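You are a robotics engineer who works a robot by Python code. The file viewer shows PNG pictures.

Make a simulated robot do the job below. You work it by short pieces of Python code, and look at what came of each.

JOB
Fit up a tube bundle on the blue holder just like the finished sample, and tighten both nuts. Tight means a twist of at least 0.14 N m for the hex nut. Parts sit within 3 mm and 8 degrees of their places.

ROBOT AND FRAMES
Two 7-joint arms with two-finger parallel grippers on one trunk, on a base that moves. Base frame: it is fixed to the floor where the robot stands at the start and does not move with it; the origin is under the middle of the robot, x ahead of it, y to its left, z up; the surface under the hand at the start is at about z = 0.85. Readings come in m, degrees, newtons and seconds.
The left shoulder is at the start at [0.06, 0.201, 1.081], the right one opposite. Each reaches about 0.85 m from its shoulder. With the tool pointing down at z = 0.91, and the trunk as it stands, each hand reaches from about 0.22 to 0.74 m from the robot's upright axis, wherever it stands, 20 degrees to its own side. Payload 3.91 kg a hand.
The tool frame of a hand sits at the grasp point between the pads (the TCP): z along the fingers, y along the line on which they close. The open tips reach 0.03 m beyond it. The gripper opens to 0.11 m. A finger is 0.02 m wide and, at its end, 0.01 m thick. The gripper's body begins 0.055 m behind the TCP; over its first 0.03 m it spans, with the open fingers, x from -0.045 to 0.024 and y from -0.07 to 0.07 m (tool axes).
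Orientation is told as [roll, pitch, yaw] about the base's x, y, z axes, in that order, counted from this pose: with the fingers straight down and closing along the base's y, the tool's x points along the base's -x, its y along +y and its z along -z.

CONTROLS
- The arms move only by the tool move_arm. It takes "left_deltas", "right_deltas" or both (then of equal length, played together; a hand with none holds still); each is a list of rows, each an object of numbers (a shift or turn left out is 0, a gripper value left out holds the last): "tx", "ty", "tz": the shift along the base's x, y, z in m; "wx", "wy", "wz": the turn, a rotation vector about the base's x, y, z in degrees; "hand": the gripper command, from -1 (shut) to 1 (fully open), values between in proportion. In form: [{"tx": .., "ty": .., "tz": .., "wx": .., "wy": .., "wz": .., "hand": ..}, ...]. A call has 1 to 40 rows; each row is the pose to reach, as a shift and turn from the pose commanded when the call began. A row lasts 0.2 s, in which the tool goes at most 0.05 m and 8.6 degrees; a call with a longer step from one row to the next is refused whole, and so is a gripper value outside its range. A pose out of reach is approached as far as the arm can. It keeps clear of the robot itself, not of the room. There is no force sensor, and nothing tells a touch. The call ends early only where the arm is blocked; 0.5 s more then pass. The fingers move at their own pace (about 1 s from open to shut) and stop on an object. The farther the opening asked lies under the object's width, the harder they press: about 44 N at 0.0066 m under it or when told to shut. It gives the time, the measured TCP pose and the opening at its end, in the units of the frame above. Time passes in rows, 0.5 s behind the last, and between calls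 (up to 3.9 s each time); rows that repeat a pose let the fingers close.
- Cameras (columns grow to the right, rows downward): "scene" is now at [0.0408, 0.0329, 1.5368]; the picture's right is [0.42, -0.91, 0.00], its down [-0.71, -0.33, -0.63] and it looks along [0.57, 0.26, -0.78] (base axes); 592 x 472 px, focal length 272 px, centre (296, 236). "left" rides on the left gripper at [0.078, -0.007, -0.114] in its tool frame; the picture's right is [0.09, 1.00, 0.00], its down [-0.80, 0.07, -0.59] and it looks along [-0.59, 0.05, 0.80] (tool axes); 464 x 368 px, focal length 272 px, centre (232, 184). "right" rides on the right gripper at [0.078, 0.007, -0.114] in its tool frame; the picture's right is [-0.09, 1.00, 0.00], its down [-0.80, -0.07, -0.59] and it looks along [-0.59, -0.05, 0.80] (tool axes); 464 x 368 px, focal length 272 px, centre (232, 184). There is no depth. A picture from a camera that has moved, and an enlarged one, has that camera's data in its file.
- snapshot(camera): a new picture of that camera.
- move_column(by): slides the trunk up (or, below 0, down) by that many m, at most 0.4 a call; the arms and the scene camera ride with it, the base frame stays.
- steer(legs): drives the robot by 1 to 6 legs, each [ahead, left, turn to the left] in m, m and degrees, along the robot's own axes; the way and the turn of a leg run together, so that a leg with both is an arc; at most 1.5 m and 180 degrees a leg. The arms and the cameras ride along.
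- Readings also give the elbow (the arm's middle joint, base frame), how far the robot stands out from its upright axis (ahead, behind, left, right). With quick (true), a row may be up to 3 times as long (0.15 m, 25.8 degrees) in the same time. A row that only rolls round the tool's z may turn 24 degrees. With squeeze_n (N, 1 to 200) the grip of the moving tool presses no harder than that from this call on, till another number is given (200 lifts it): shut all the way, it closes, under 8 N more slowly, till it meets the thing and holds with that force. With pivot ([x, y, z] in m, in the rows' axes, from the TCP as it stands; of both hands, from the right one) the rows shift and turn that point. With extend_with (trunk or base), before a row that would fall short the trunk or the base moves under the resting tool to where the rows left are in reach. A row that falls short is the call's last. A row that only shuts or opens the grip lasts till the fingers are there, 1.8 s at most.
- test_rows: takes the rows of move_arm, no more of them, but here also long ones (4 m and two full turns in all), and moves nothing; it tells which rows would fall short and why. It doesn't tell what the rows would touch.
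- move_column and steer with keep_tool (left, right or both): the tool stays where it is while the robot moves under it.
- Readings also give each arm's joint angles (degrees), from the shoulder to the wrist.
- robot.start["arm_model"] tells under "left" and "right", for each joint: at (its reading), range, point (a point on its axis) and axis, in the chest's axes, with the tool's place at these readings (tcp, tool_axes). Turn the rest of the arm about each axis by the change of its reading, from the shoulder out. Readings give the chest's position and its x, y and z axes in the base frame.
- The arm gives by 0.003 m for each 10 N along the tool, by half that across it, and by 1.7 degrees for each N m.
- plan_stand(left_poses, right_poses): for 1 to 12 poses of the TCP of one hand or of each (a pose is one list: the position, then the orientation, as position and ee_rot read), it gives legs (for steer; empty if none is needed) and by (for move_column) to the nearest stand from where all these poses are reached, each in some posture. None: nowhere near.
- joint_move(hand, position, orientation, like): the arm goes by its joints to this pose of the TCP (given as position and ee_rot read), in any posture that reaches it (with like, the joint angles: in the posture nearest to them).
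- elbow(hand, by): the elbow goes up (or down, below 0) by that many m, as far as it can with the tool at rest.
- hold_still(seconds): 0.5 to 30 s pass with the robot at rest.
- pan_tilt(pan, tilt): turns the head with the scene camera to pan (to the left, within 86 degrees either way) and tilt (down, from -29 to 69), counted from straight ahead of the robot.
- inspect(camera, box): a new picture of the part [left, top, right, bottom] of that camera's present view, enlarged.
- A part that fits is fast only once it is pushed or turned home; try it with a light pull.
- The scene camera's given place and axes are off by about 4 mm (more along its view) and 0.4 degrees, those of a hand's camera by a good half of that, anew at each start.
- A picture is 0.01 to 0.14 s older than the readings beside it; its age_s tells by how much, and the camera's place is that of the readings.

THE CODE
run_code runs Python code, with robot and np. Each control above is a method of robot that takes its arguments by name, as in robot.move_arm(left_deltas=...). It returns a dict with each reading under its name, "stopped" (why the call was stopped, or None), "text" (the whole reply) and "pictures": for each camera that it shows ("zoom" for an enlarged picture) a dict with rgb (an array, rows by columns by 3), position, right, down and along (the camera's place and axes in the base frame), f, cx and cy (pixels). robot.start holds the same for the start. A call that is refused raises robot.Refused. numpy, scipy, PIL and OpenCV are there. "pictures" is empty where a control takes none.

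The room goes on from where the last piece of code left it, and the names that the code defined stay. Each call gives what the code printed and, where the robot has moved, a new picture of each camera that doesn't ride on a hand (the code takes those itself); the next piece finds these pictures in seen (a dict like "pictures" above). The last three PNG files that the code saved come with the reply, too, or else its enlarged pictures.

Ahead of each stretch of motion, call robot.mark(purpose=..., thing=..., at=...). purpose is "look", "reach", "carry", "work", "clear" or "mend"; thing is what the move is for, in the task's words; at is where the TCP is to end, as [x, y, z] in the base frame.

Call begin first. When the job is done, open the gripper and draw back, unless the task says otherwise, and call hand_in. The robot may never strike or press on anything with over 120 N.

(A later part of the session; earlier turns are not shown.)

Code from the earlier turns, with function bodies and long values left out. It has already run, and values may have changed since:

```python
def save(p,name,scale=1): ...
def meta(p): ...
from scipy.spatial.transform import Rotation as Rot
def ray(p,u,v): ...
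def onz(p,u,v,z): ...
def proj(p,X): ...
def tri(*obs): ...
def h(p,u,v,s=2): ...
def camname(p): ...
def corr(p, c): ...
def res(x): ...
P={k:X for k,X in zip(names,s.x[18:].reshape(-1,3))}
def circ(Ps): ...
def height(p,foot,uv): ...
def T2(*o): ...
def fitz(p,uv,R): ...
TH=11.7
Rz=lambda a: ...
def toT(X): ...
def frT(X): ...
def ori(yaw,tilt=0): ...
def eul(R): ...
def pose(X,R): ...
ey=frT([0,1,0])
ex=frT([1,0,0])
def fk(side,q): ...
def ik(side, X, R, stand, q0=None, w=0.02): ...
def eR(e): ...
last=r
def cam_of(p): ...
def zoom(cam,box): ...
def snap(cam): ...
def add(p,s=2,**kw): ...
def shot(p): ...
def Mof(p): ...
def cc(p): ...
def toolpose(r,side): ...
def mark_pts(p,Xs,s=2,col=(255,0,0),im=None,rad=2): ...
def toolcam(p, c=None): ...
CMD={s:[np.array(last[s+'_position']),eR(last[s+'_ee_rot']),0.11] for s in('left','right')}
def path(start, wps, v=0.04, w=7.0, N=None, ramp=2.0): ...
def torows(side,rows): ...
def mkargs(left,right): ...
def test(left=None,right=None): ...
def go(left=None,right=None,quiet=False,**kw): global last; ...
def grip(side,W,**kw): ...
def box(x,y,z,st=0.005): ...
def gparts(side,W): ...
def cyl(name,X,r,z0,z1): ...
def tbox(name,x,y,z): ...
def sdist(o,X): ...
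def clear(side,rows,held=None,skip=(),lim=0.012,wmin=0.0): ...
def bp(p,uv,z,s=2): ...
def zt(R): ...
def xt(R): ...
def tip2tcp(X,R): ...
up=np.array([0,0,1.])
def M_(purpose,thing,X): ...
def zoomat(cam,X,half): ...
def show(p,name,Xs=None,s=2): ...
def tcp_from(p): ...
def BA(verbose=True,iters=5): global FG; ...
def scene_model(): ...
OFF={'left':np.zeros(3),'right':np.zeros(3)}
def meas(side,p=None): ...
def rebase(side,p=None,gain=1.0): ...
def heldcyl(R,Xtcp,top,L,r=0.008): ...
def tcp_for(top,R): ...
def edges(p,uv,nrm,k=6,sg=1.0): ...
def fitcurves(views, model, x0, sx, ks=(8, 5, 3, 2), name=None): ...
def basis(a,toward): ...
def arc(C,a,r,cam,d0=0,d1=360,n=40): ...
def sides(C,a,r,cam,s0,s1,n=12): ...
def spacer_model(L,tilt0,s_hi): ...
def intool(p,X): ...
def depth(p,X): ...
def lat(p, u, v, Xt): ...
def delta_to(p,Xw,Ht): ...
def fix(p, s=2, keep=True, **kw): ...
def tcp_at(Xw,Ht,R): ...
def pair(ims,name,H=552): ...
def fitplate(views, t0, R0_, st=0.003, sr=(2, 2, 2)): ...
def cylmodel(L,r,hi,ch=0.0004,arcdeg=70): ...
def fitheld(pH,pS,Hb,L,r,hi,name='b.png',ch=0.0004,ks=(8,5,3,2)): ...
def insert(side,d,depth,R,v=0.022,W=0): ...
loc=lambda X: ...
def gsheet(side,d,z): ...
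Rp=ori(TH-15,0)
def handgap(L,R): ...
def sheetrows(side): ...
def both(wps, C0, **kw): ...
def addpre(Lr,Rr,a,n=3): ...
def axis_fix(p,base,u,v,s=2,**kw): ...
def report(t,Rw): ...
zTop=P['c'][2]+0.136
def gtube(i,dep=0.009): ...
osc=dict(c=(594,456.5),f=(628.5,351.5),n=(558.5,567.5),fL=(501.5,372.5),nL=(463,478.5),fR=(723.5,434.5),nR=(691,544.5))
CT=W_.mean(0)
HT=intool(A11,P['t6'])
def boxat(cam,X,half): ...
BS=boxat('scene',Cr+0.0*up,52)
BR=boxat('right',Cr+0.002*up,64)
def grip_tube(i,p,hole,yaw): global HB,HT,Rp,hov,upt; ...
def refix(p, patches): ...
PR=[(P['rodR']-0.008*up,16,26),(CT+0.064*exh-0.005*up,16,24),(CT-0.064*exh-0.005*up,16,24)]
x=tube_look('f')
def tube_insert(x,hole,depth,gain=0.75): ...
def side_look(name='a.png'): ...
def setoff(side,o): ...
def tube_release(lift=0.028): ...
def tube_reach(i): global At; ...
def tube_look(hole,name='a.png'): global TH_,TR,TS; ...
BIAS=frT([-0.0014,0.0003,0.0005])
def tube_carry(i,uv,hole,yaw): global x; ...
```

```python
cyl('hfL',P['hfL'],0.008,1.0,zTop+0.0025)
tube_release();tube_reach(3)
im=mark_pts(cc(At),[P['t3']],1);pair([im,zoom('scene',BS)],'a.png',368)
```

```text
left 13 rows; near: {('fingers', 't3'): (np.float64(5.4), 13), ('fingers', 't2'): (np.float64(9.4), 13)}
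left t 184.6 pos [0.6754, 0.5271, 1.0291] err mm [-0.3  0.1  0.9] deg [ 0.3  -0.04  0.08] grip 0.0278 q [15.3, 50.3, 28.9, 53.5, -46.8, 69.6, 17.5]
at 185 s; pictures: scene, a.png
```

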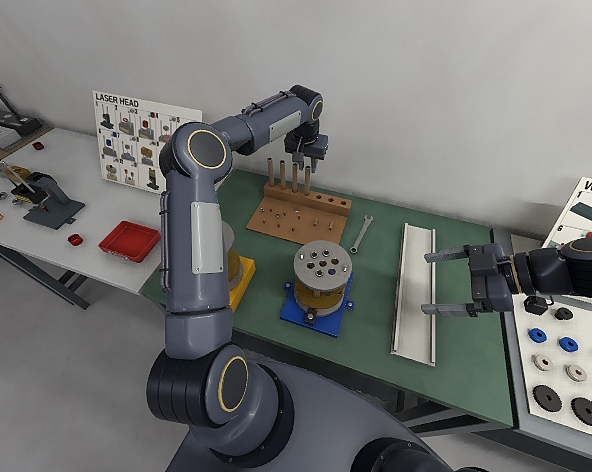

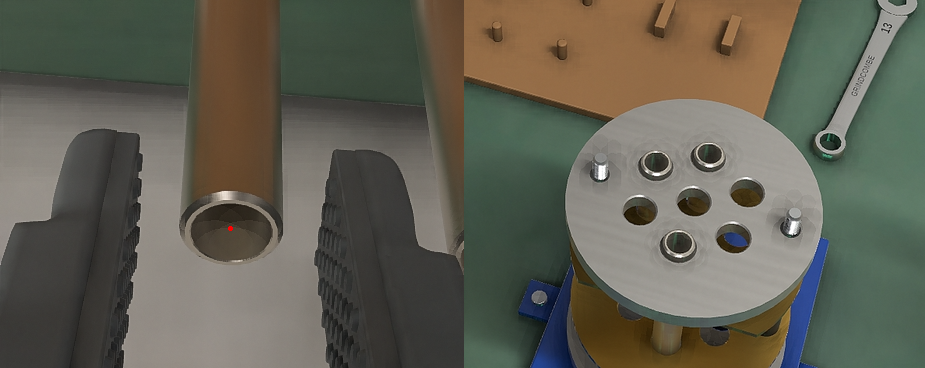

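```python
tube_carry(3,(231.5,231.5),'nR',-22)
```

```text
fix [-0.07 -0.35 -0.15  0.01 -0.04 -0.  ] res 0.0
left settled err [ 0.2 -0.2  1.1] deg [ 0.28  0.04 -0.01] total [ 0.2 -2.2  2.7]
left 19 rows; near: {('held', 'top'): (np.float64(7.0), 19)}
left 2 rows; near: {}
[-0.0019  0.      0.0223]
grip 0.0152
left t 190.4 pos [0.379, 0.3041, 1.193] err mm [ 0.9 -1.2  2.1] deg [-0.04  0.31 -0.23] grip 0.0152 q [5.5, 1.0, 44.1, 103.6, -22.5, 75.3, 25.6]
scene refix 5 [-0.2  -0.53  0.12 -0.49  0.09  0.54] 2.7
right refix 3 [-0.6   0.27 -0.49 -0.36 -0.33  0.43] 0.9
bottom-hole (T) [ 0.34 -0.24  9.24] hand model [-2.21 -0.04 10.34] tilt [ 0.29 -0.33] sd [0.15 0.16 0.12] e 0.22
at 190 s; pictures: scene, a.png
```

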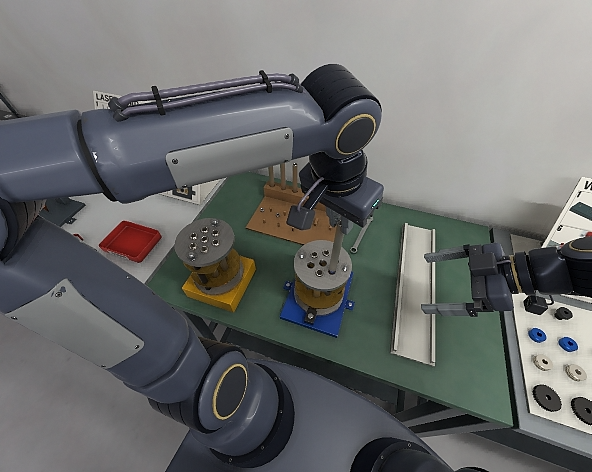

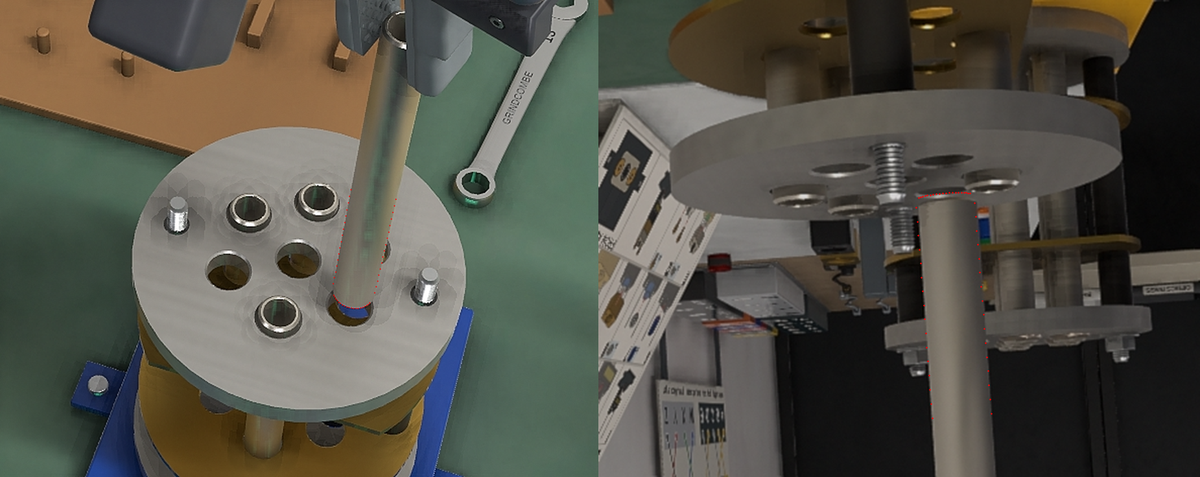

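```python
tube_insert(x,'nR',0.135,0.7);side_look()
```

```text
left settled err [-0.1 -0.5  2.9] deg [ 0.    0.22 -0.15] total [-0.1 -2.5  4.5]
left t 193.3 pos [0.3782, 0.3059, 1.0467] err mm [ 0.5  1.  -2.9] deg [-0.08  0.12 -0.23] grip 0.0152 q [9.4, 10.3, 43.2, 124.5, -37.5, 50.4, 39.3]
at 193 s; pictures: scene, a.png
```

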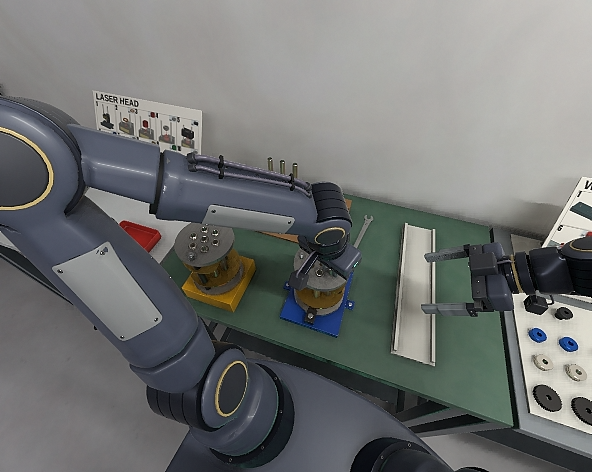

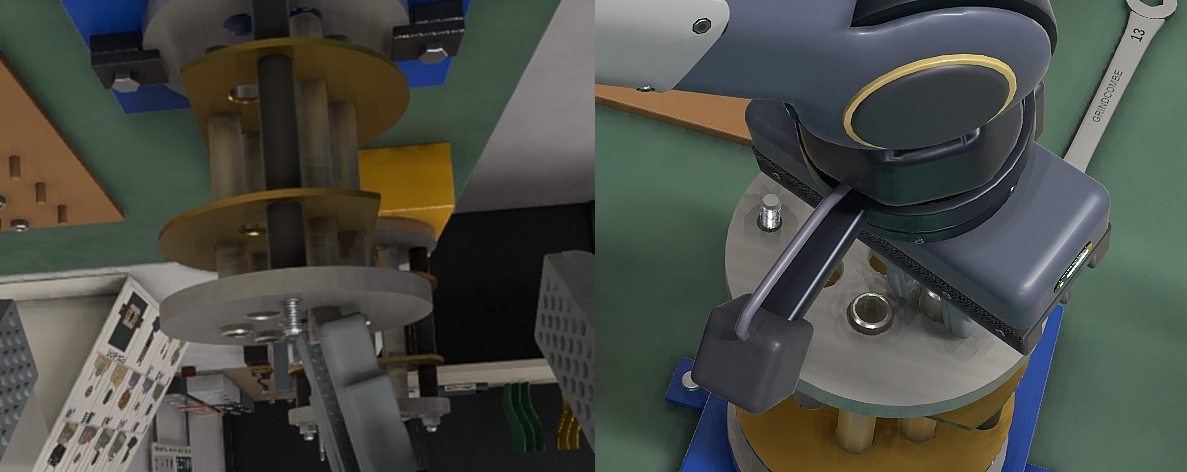

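```python
cyl('hnR',P['hnR'],0.008,1.0,zTop+0.0025)
tube_release();tube_reach(2)
im=mark_pts(cc(At),[P['t2']],1);pair([im,zoom('scene',BS)],'a.png',368)
```

```text
left 15 rows; near: {('fingers', 't2'): (np.float64(5.4), 15), ('fingers', 't1'): (np.float64(9.4), 15)}
left t 198.6 pos [0.6667, 0.5676, 1.0282] err mm [-1.1 -0.7  0. ] deg [-0.04  0.2   0.1 ] grip 0.028 q [19.0, 49.2, 28.3, 52.3, -44.4, 69.7, 12.2]
at 199 s; pictures: scene, a.png
```

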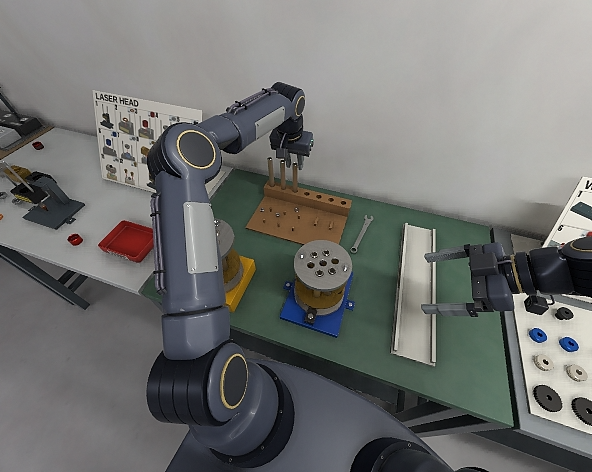

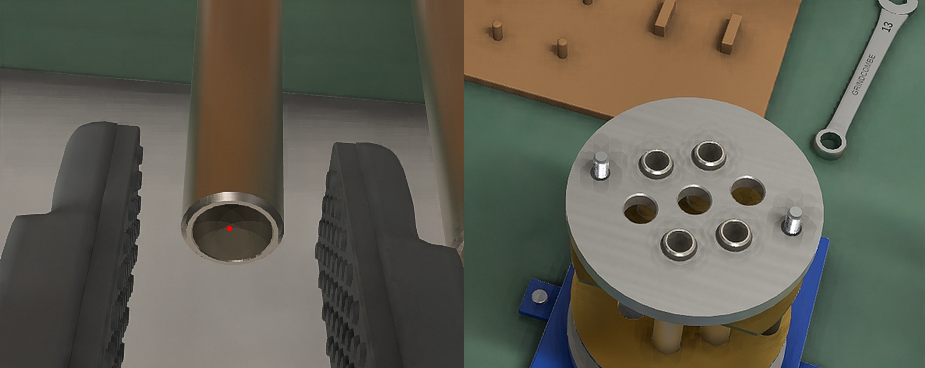

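```python
tube_carry(2,(232.5,231.5),'fR',20)
```

```text
fix [-0.31 -0.46  0.35 -0.01 -0.03 -0.  ] res 0.0
left settled err [-1.  -0.6  0.9] deg [-0.09  0.08  0.11] total [-1.  -2.6  2.5]
left 19 rows; near: {('held', 'top'): (np.float64(7.0), 19)}
left 2 rows; near: {('fingers', 'rodR'): (np.float64(5.9), 2)}
[-0.0032  0.      0.0225]
grip 0.0151
left t 203.9 pos [0.404, 0.3045, 1.1907] err mm [-1.1 -0.4 -0.1] deg [ 0.02 -0.22 -0.03] grip 0.0151 q [-9.5, 10.6, 35.4, 97.4, -34.7, 84.6, 75.0]
scene refix 5 [-0.36  0.01  0.52  0.07  0.33  0.3 ] 1.4
right refix 3 [-0.46  0.18 -0.44 -0.42 -0.42  0.31] 0.9
bottom-hole (T) [-0.22  0.28  9.2 ] hand model [ 0.19 -1.17  9.26] tilt [0.29 0.15] sd [0.14 0.17 0.11] e 0.17
at 204 s; pictures: scene, a.png
```

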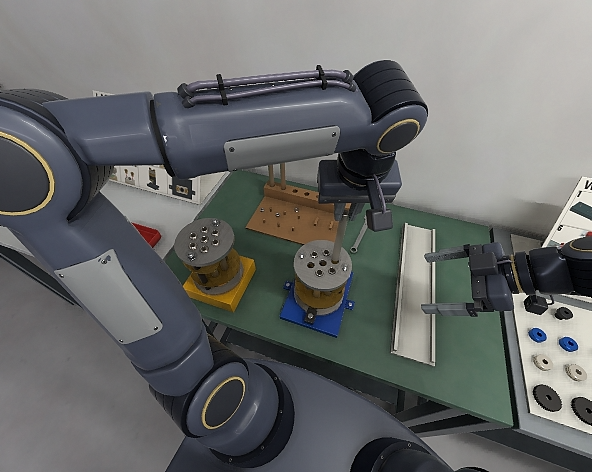

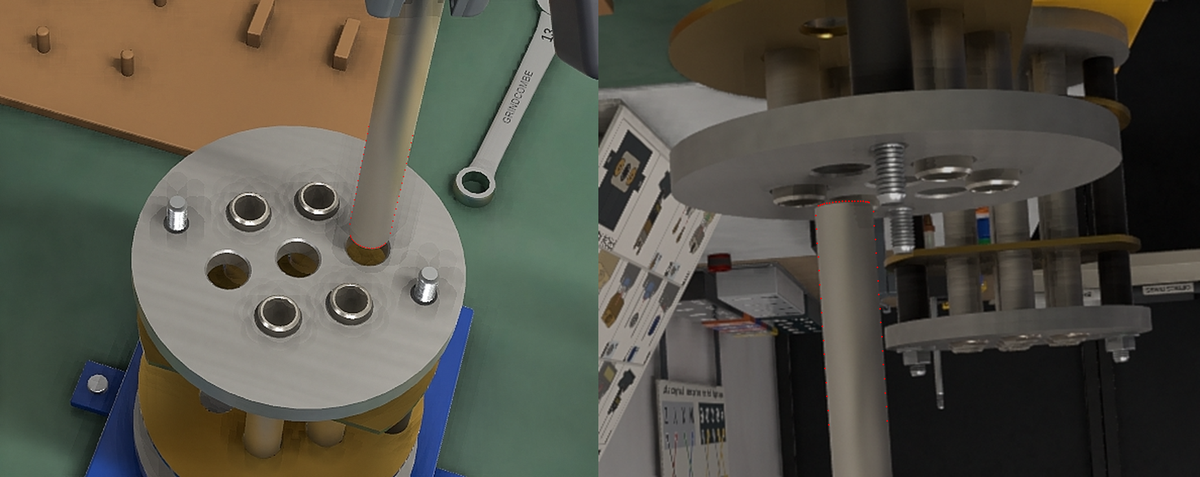

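```python
tube_insert(x,'fR',0.135,0.7);side_look()
```

```text
left settled err [ 1.2 -1.2  1.7] deg [ 0.04 -0.22  0.01] total [ 1.2 -3.2  3.3]
left t 206.9 pos [0.4059, 0.3045, 1.046] err mm [-0.5  1.  -2.3] deg [0.03 0.14 0.03] grip 0.0151 q [-6.1, 19.0, 32.2, 116.8, -45.9, 62.0, 88.6]
at 207 s; pictures: scene, a.png
```

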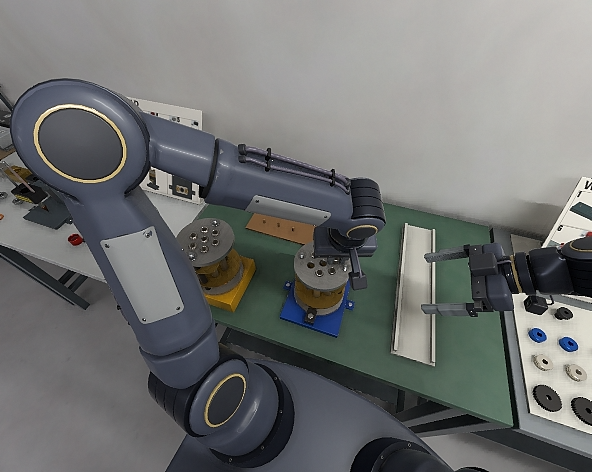

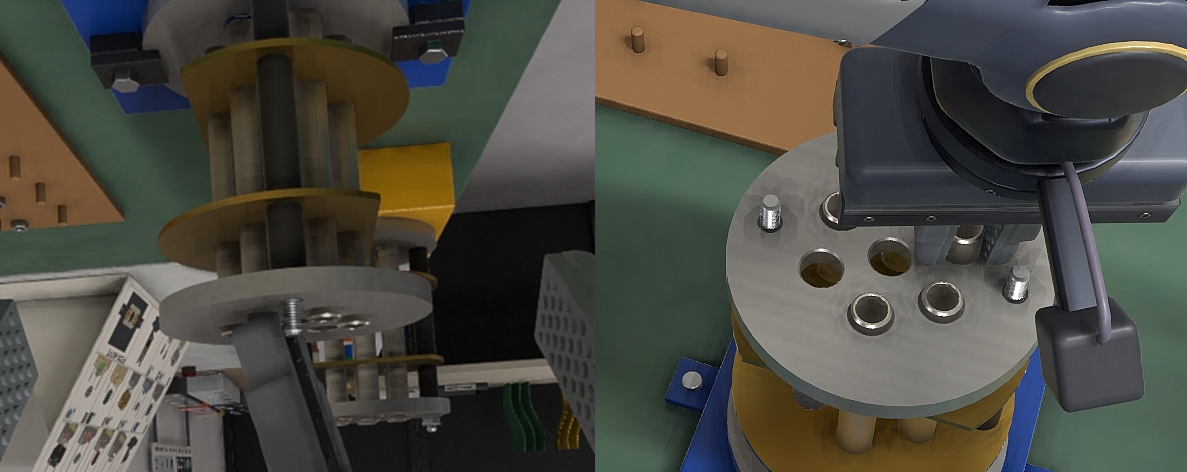

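```python
cyl('hfR',P['hfR'],0.008,1.0,zTop+0.0025)
tube_release();tube_reach(1)
im=mark_pts(cc(At),[P['t1']],1);pair([im,zoom('scene',BS)],'a.png',368)
Z=zoomat('right',CT+0.003*up,39);show(Z,'b.png')
```

```text
left 15 rows; near: {('fingers', 't1'): (np.float64(5.4), 14), ('fingers', 't0'): (np.float64(9.3), 14)}
left t 212.1 pos [0.6595, 0.6113, 1.0286] err mm [-0.4  1.8  0.4] deg [-0.23  0.16  0.25] grip 0.0281 q [22.6, 49.4, 28.5, 49.0, -43.0, 70.4, 6.7]
at 212 s; pictures: scene, a.png, b.png
```

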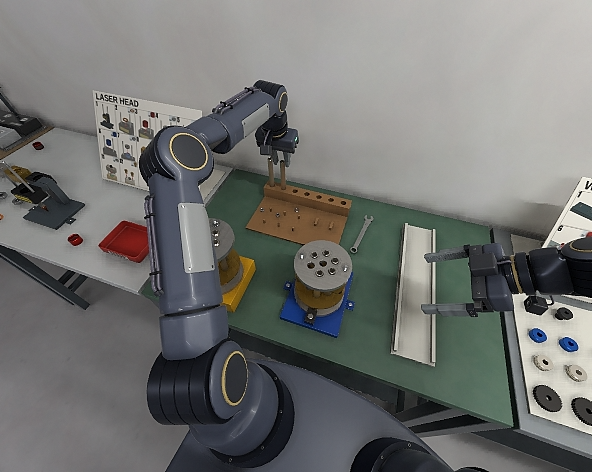

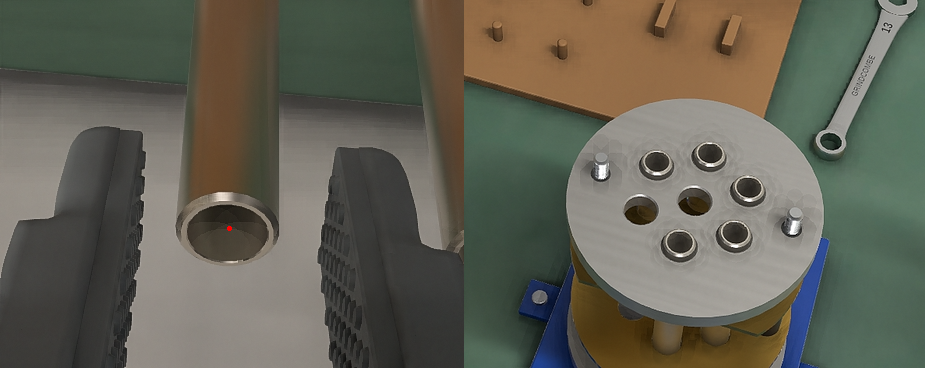

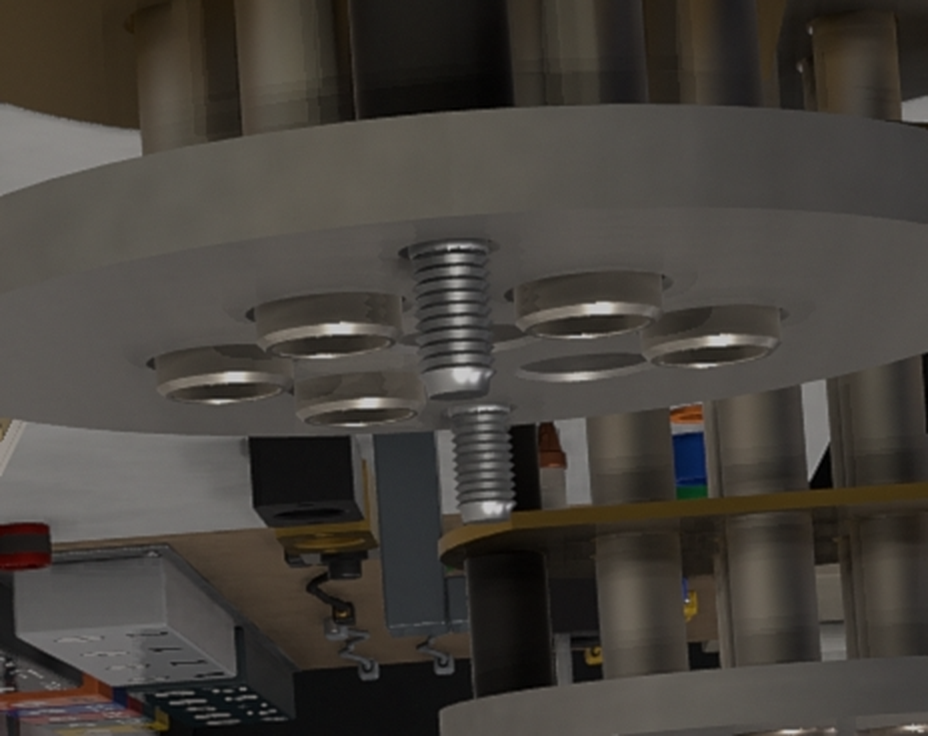

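```python
Z2=zoomat('right',np.array([0.293,0.573,1.053]),39);show(Z2,'a.png')
Z3=zoomat('scene',np.array([0.293,0.573,1.03]),49);show(Z3,'b.png',s=1)
```

```text
at 212 s; pictures: a.png, b.png
```

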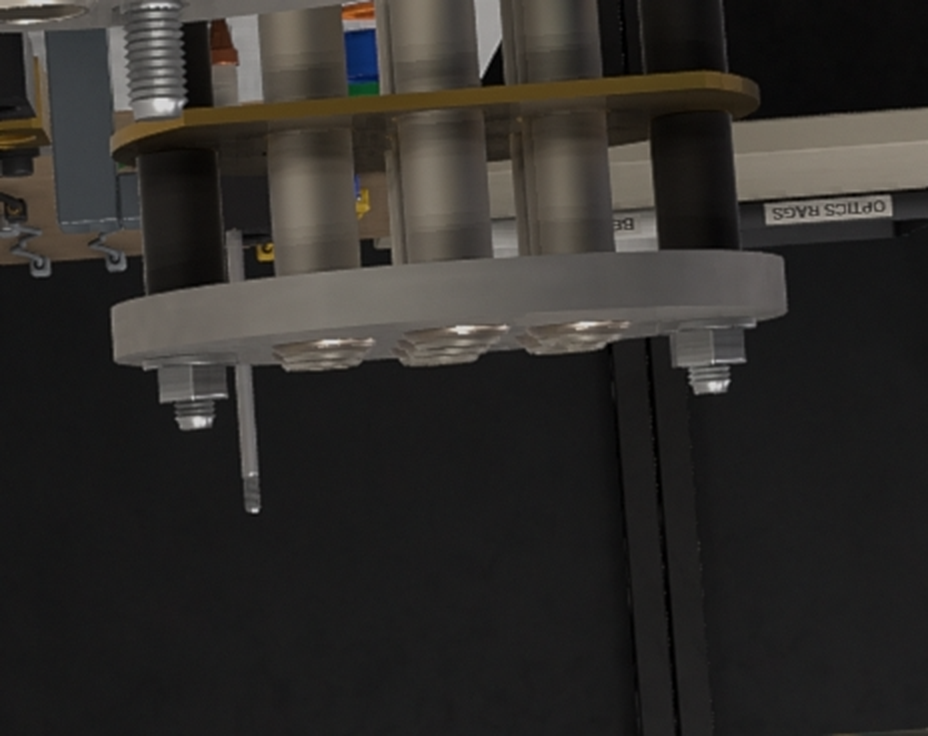

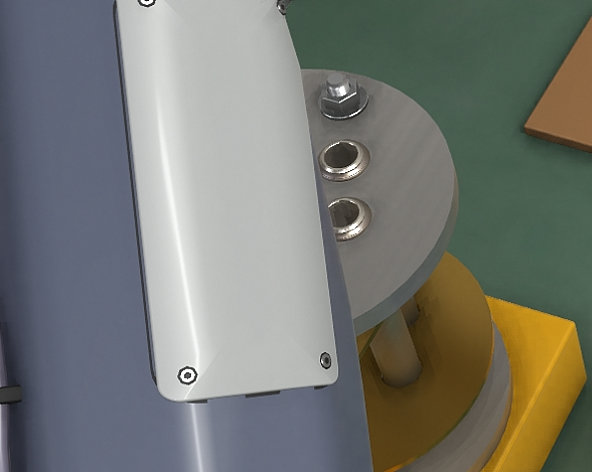

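```python
for k in('hf','hn','hfL','hnR','hfR'): cyl(k,P[k],0.008,1.0,zTop+0.004)
tube_carry(1,(227.5,232),'nL',18)
```

```text
fix [ 0.43 -0.49  0.22  0.05 -0.02 -0.  ] res 0.0
left settled err [-0.3  0.9  0.8] deg [-0.16  0.01  0.3 ] total [-0.3 -1.1  2.4]
left 20 rows; near: {('held', 'top'): (np.float64(7.0), 20)}
left 2 rows; near: {('fingers', 'rodL'): (np.float64(7.8), 2), ('fingers', 'hn'): (np.float64(5.9), 2)}
[-0.0023  0.      0.0221]
grip 0.0148
left t 217.9 pos [0.3685, 0.3477, 1.1892] err mm [-0.   0.3 -1.4] deg [ 0.2   0.23 -0.12] grip 0.0148 q [1.6, -0.9, 38.7, 105.0, -28.9, 81.6, 64.1]
scene refix 5 [-0.11 -0.28 -0.23 -0.14 -0.18 -0.13] 1.6
right refix 3 [-0.56  0.24 -0.51 -0.31 -0.19  0.19] 0.6
bottom-hole (T) [-2.43  0.93  7.06] hand model [-1.22 -0.77  7.35] tilt [0.09 0.76] sd [0.15 0.16 0.12] e 0.13
at 218 s; pictures: scene, a.png
```

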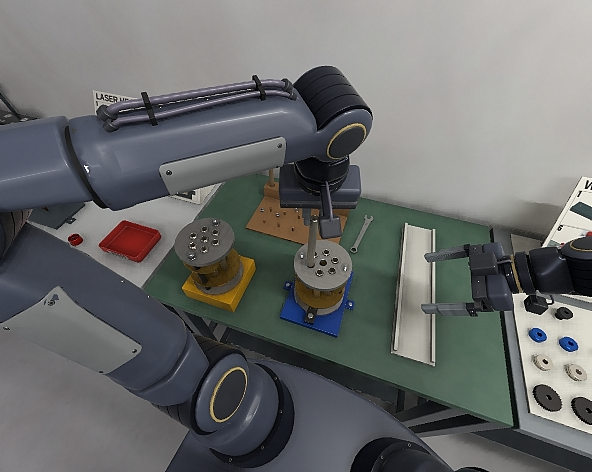

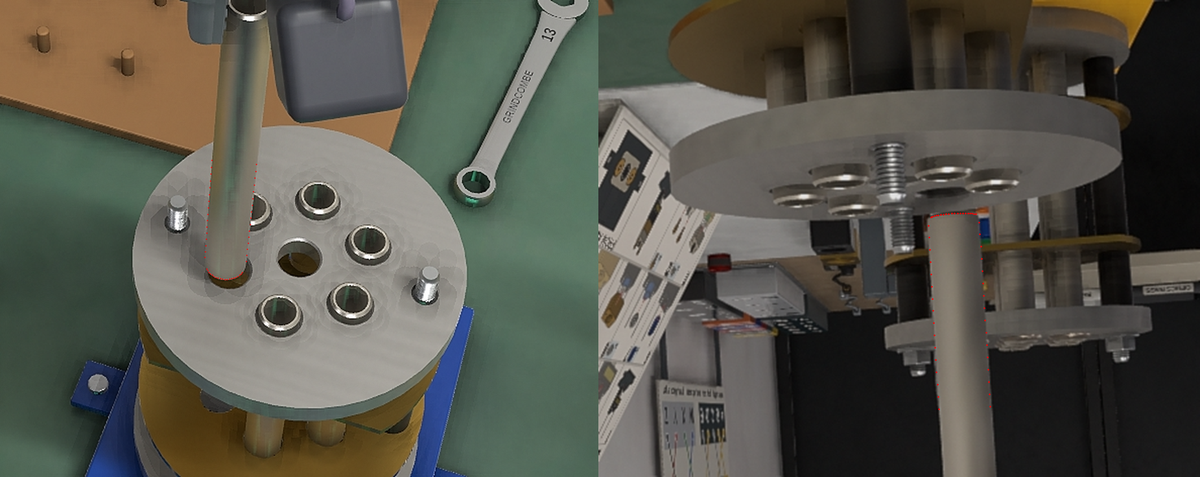

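```python
Rc=Rot.from_euler('y',-0.65,degrees=True);X0=meas('left',TH_)[0]
x2=x.copy();x2[:3]=X0+Rc.apply(x[:3]-X0);print(toT(x2[:3]-P['hnL'])*1000)
Rp=Rc*Rp
tube_insert(x2,'nL',0.1335,0.7);side_look()
```

```text
[-0.5349  0.5319  7.1321]
left settled err [ 0.4 -1.6 -0.2] deg [ 0.22 -0.   -0.2 ] total [ 0.4 -3.6  1.4]
left t 220.5 pos [0.3694, 0.3478, 1.0487] err mm [ 0.1  2.3 -1.1] deg [ 0.1  -0.1  -0.08] grip 0.0148 q [2.5, 7.5, 34.7, 125.4, -41.7, 57.4, 79.0]
at 221 s; pictures: scene, a.png
```

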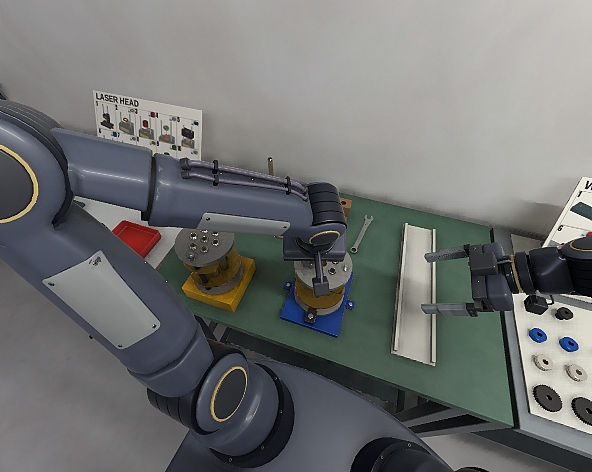

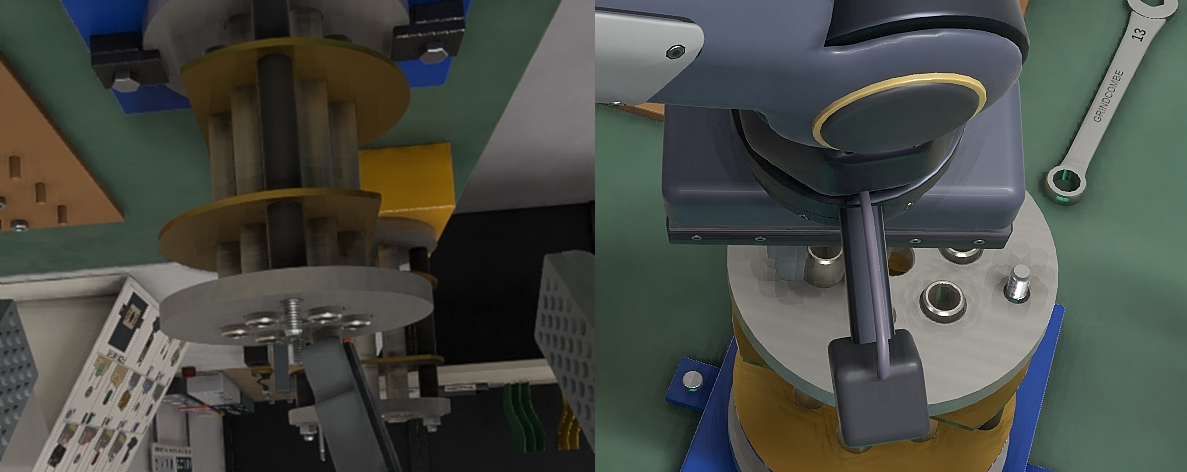

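```python
cyl('hnL',P['hnL'],0.008,1.0,zTop+0.004)
tube_release();tube_reach(0)
im=mark_pts(cc(At),[P['t0']],1);pair([im,zoom('scene',BS)],'a.png',368)
```

```text
left 16 rows; near: {('fingers', 't0'): (np.float64(5.4), 15)}
left t 225.9 pos [0.6496, 0.6532, 1.0275] err mm [-2.4  2.6 -0.7] deg [0.  0.  0.2] grip 0.027 q [25.5, 49.9, 27.4, 45.3, -40.7, 71.1, 0.4]
at 226 s; pictures: scene, a.png
```

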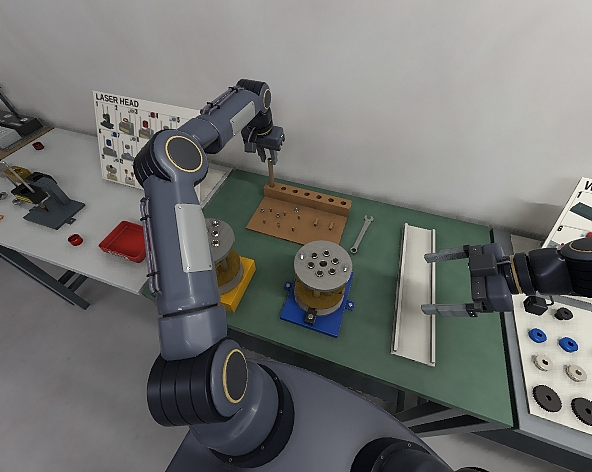

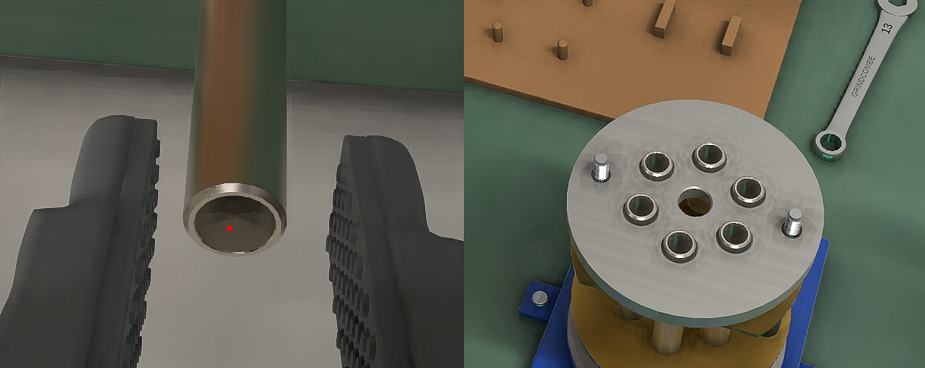

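```python
BIAS=frT([-0.0008,0.0,0.001])
tube_carry(0,(234.5,223),'c',-10)
```

```text
fix [-0.64  0.91  0.06 -0.23 -0.2  -0.02] res 0.2
left settled err [-0.9  1.4  0.4] deg [-0.03 -0.12  0.12] total [-0.9 -0.6  2. ]
left 20 rows; near: {('held', 'top'): (np.float64(7.0), 20)}
left 2 rows; near: {('fingers', 'hnR'): (np.float64(4.9), 2), ('fingers', 'hnL'): (np.float64(4.9), 2)}
[-0.0027  0.      0.0219]
grip 0.015
left t 231.0 pos [0.3862, 0.3284, 1.1894] err mm [-0.6 -1.7 -1.4] deg [0. 0. 0.] grip 0.015 q [6.1, 0.3, 41.7, 103.8, -25.0, 75.7, 35.0]
scene refix 5 [-0.79  0.01  0.83  0.02  0.83  0.91] 4.4
right refix 3 [-0.56  0.25 -0.76 -0.19 -0.17  0.  ] 0.5
bottom-hole (T) [-0.71 -0.46  6.25] hand model [-1.21 -1.03  7.86] tilt [ 0.1  -0.02] sd [0.13 0.16 0.15] e 0.14
at 231 s; pictures: scene, a.png
```

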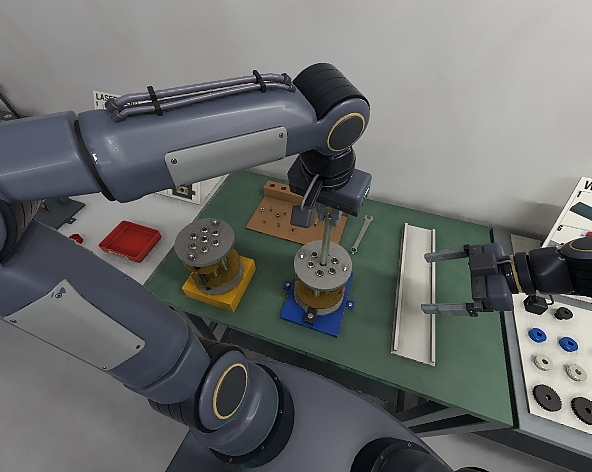

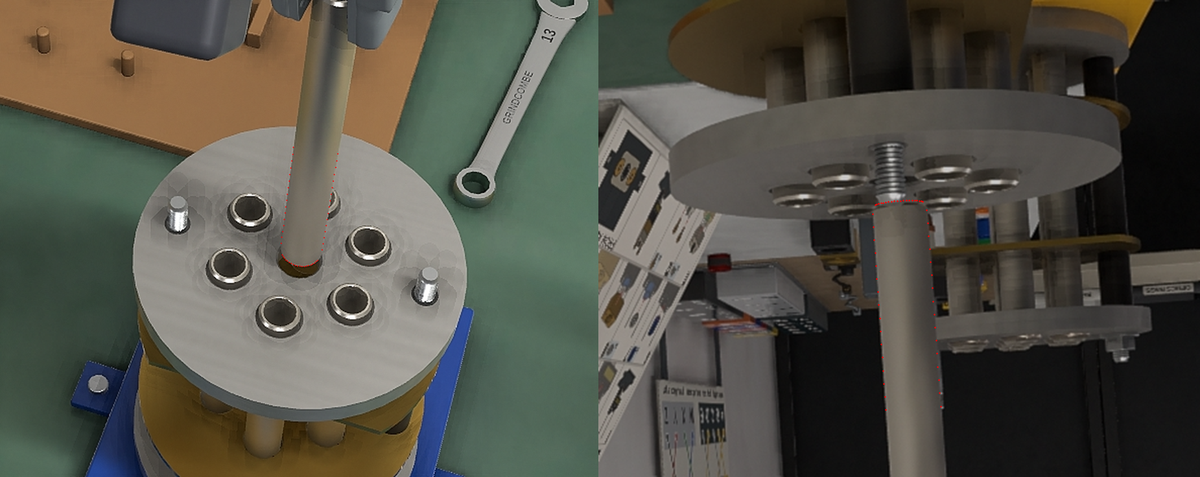

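```python
tube_insert(x,'c',0.1335,0.7);side_look()
```

```text
left settled err [-0.2 -1.4 -0.1] deg [ 0.12 -0.01 -0.14] total [-0.2 -3.4  1.5]
left t 233.7 pos [0.387, 0.3317, 1.0509] err mm [-0.   2.6  0. ] deg [0. 0. 0.] grip 0.015 q [6.8, 9.0, 36.8, 123.1, -38.0, 51.9, 47.2]
at 234 s; pictures: scene, a.png
```

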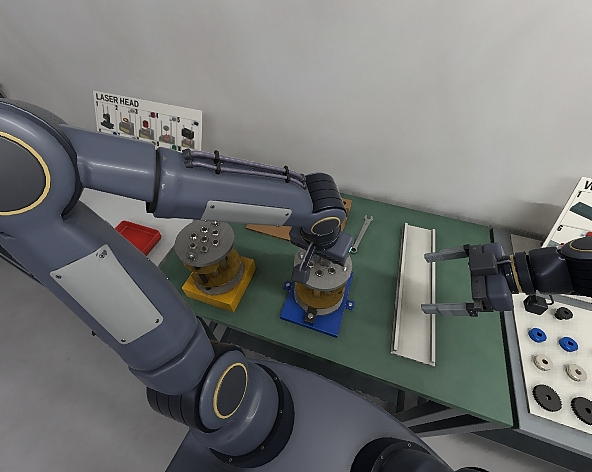

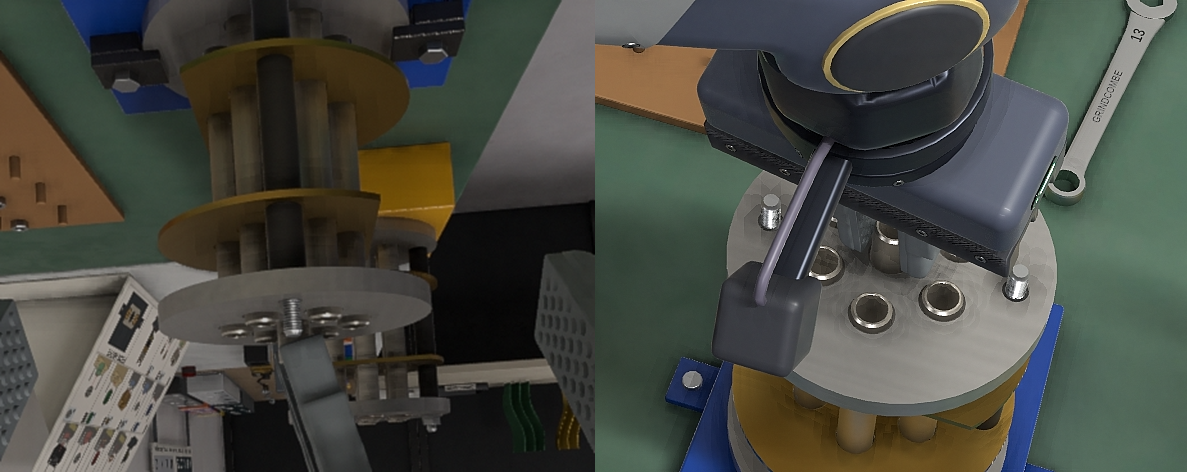

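```python
cyl('hc',P['hc'],0.008,1.0,zTop+0.004)
tube_release()
Rw_=ori(TH-85,0)
gW=P['w1']+(0.03-0.0016)*up
Lb=path(CMD['left'],[(frT([0.61,0.26,1.07]),ori(TH-55,4),0.028,0.05),(gW+0.07*up,Rw_,0.028,0.03),(gW+0.03*up,Rw_,0.028,0,0.03),(gW+0.008*up,Rw_,0.028,0,0.012)])
clear('left',Lb,lim=0.025)
M_('reach','washer',gW);go(Lb)
W1=zoomat('left',P['w1'],60);show(W1,'a.png',[P['w1']])
Z=zoomat('right',CT+0.003*up,39);pair([Z,zoom('scene',BS)],'b.png',400)
```

```text
left 17 rows; near: {('fingers', 'table'): (np.float64(11.9), 17), ('fingers', 'tray'): (np.float64(7.9), 17)}
left t 239.1 pos [0.5547, 0.3815, 0.8961] err mm [-0.7 -0.3 -0.3] deg [-0.06  0.19 -0.1 ] grip 0.028 q [16.5, 54.3, 35.6, 86.0, -55.9, 63.9, -37.9]
at 239 s; pictures: scene, a.png, b.png
```

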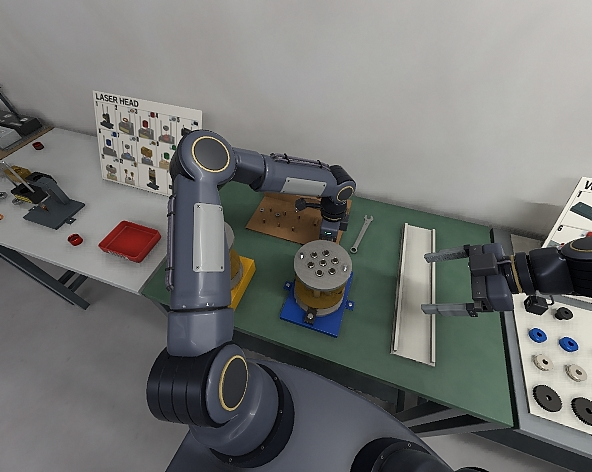

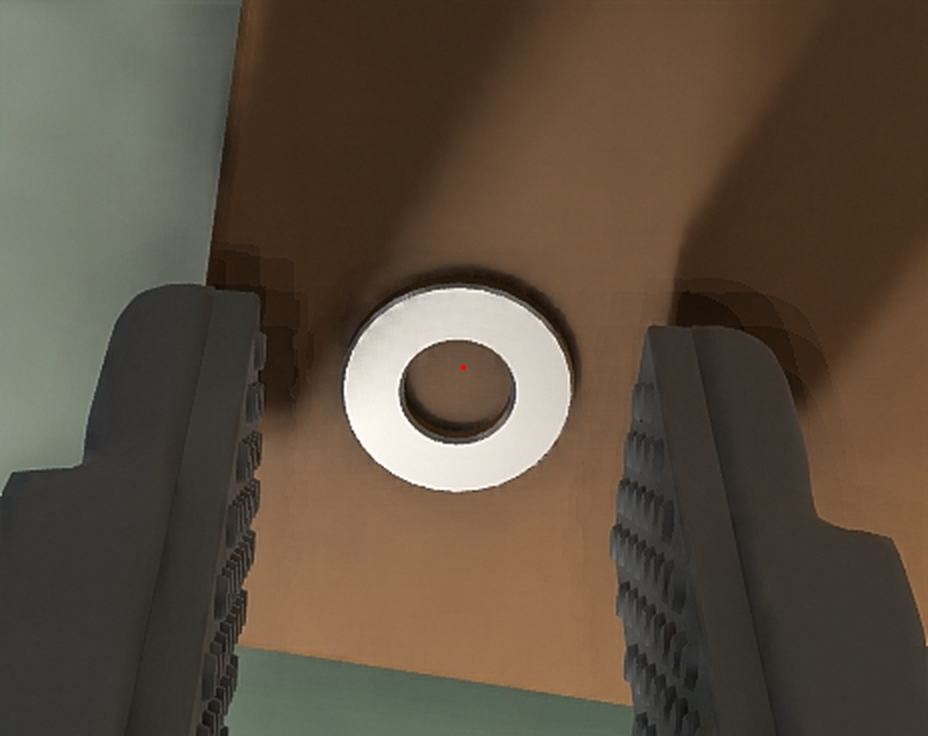

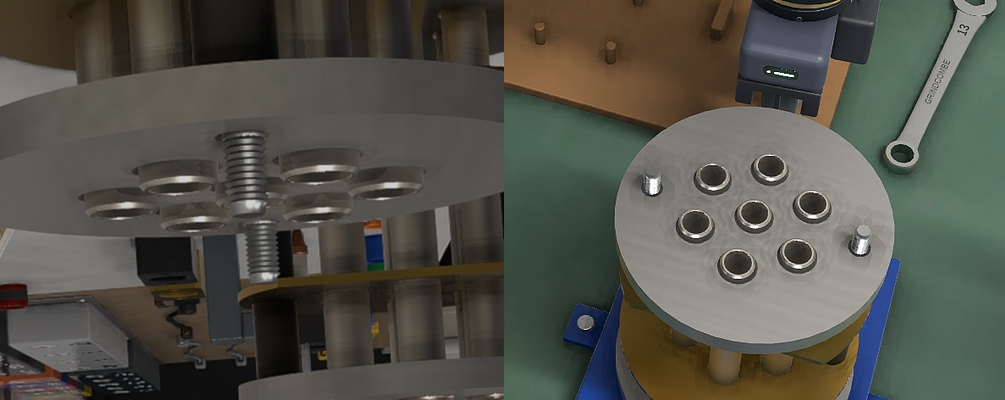

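```python
fix(W1,w1=(457.5,390));rebase('left',W1)
print(intool(W1,P['w1']),'OD',114*depth(W1,P['w1'])/W1['f'])
G=gW-0.0015*up
go(path(CMD['left'],[(G,Rw_,0.028)],v=0.004,ramp=1))
W2=zoomat('left',P['w1'],60);show(W2,'a.png',[P['w1']],s=1)
```

```text
fix [ 0.52 -1.74  0.15  0.26  0.05  0.01] res 0.2
left settled err [-1.2  0.4 -0. ] deg [-0.18  0.21 -0.1 ] total [-1.2 -1.6  1.6]
[-0.0006  0.0012  0.0364] OD 0.01859273145237784
left t 240.2 pos [0.5542, 0.3826, 0.8888] err mm [-1.2  0.8  1.9] deg [-0.03  0.1  -0.1 ] grip 0.028 q [17.1, 55.5, 36.2, 85.8, -57.4, 63.7, -37.2]
at 240 s; pictures: scene, a.png
```

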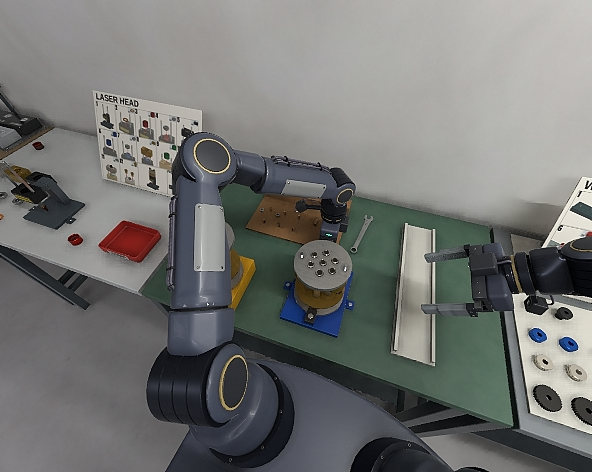

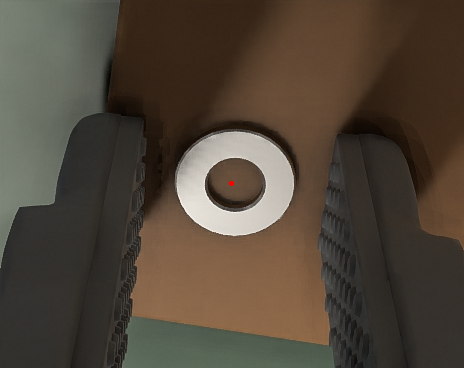

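```python
G=CMD['left'][0]
go([(G,Rw_,0.0),(G,Rw_,0.0)],squeeze_n=20)
W3=zoomat('left',P['w1'],60);show(W3,'a.png',[P['w1']],s=1)
```

```text
left t 241.6 pos [0.5546, 0.3821, 0.8888] err mm [-0.8  0.3  1.9] deg [0. 0. 0.] grip 0.0178 q [17.0, 55.5, 36.1, 85.8, -57.4, 63.6, -37.1]
at 242 s; pictures: scene, a.png
```

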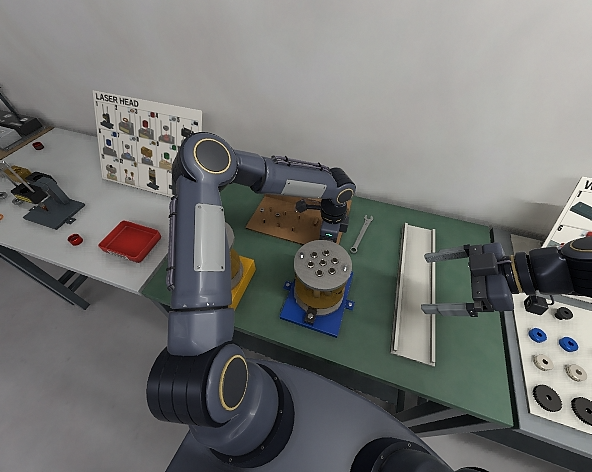

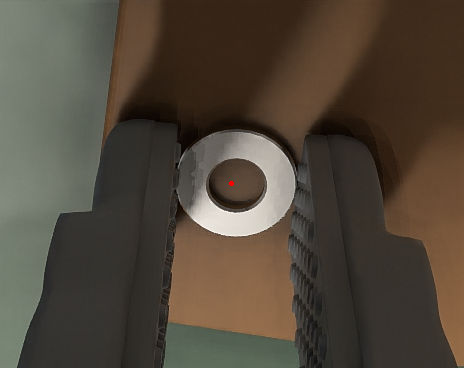

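```python
def onzt(p,u,v,z):
    o,d=ray(toolcam(p),u,v);return o+d*(z-o[2])/d[2]
HW=onzt(W3,236.5,184,0.0283);print(HW)
setoff('left',[-0.3,-2,1.6]);X0=CMD['left'][0]
hov=tcp_at(P['rodR']+0.0075*up,HW,Rw_)
Lr=path(CMD['left'],[(X0+0.012*up,Rw_,0,0,0.006),(X0+0.09*up,Rw_,0,0.05,0.03),(X0+0.2*up-0.07*ex-0.03*ey,Rw_,0,0.06),(hov+0.02*up,Rw_,0,0.02,0.03),(hov,Rw_,0,0,0.01)])
clear('left',Lr,wmin=0.018,skip=('tray','table'),lim=0.02)
M_('carry','washer',hov-0.02*up);go(Lr)
W4=zoomat('left',P['rodR']-0.0*up,50);show(W4,'a.png',[P['rodR']])
W4r=zoom('right',BR);refix(W4r,PR);show(W4r,'b.png',[P['rodR']])
W4w=zoom('left',[80,0,384,241]);show(W4w,'c.png',[P['rodR']]+[P['h'+k]+0.004*up for k in osc],s=1)
```

```text
[ 0.0009 -0.      0.0283]
left 15 rows; near: {('fingers', 'rodR'): (np.float64(7.6), 15), ('fingers', 'hfR'): (np.float64(18.0), 15), ('fingers', 'hnR'): (np.float64(19.1), 15)}
left t 245.1 pos [0.4048, 0.2818, 1.0641] err mm [-0.9  1.2  1.4] deg [0.1  0.03 0.  ] grip 0.0178 q [8.6, 27.5, 50.5, 106.5, -37.5, 74.3, -21.5]
right refix 2 [-0.33  0.35 -0.81 -0.11 -0.17  0.08] 0.5
at 245 s; pictures: scene, a.png, b.png, c.png
```

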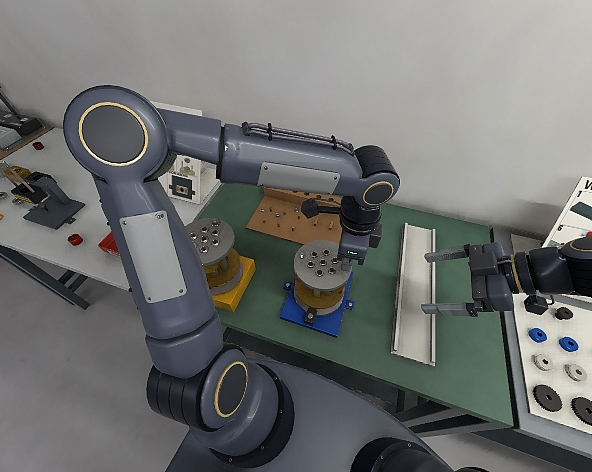

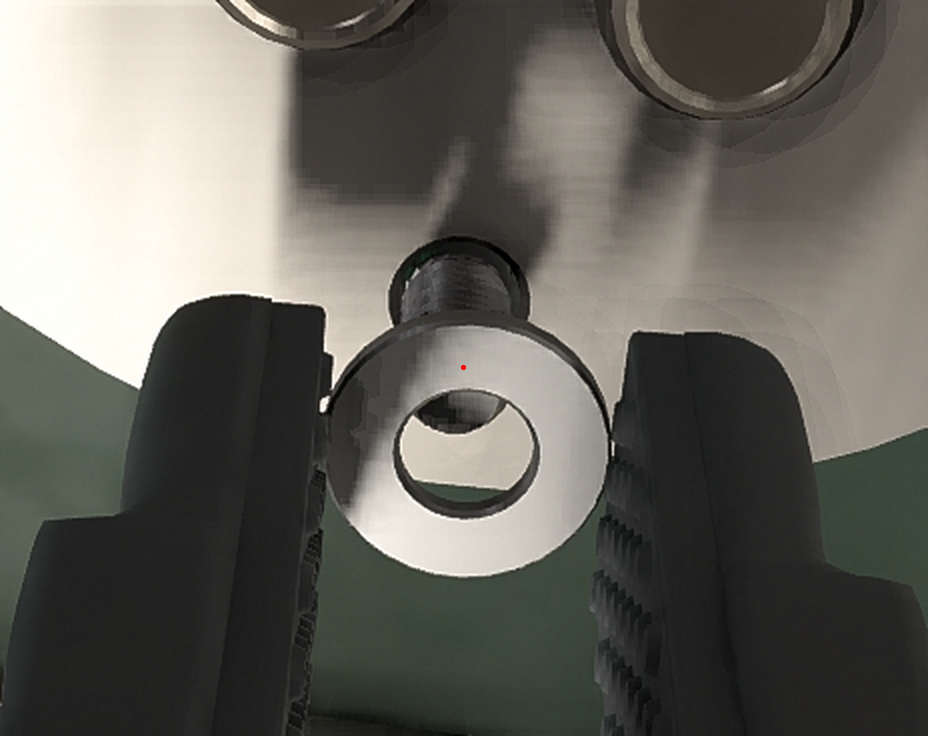

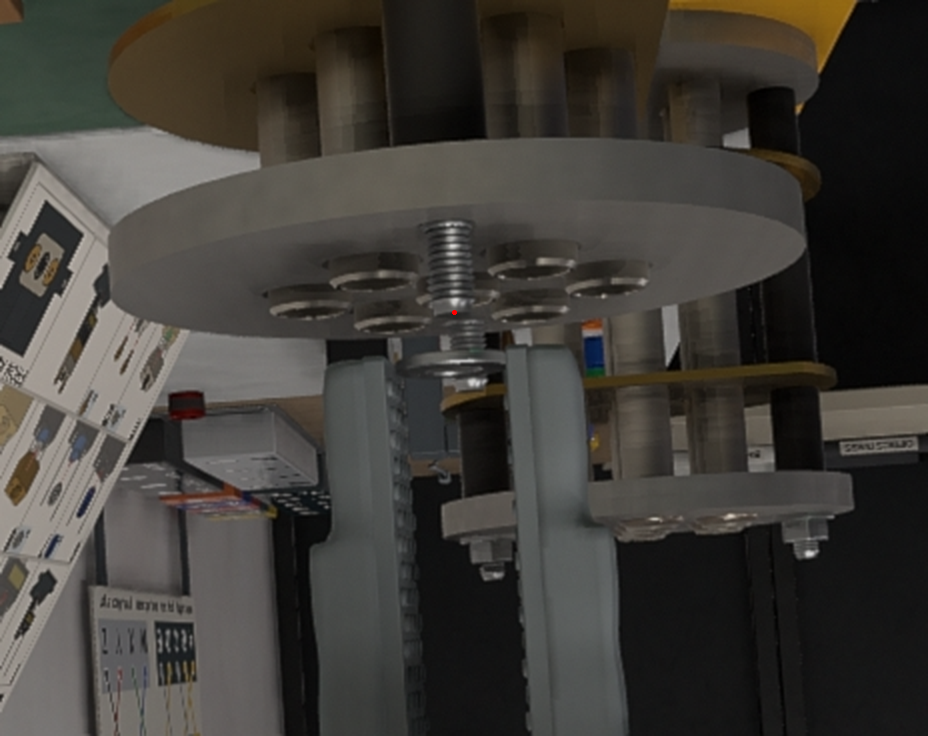

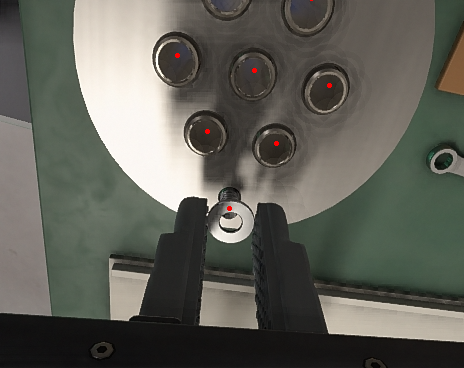

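```python
def rel(Xref,*obs):
    # obs: (picture, reference pixel, part pixel) at 2x; each view is shifted so that the reference fits exactly
    o=[]
    for p,a,b in obs:
        c=cc(p);pr=proj(c,Xref);o.append((c,)+tuple(pr+(np.array(b)-np.array(a))/2))
    X,e=tri(*o);print('part-ref (T)',(toT(X-Xref)*1000).round(2),'miss',e);return X
Xw=rel(P['rodR'],(W4,(461,394.5),(467,453.5)),(W4r,(453,312),(454.5,367)))
```

```text
part-ref (T) [0.37 0.38 8.97] miss [0.01, 0.01]
at 245 s; pictures: none, as the robot has not moved
```

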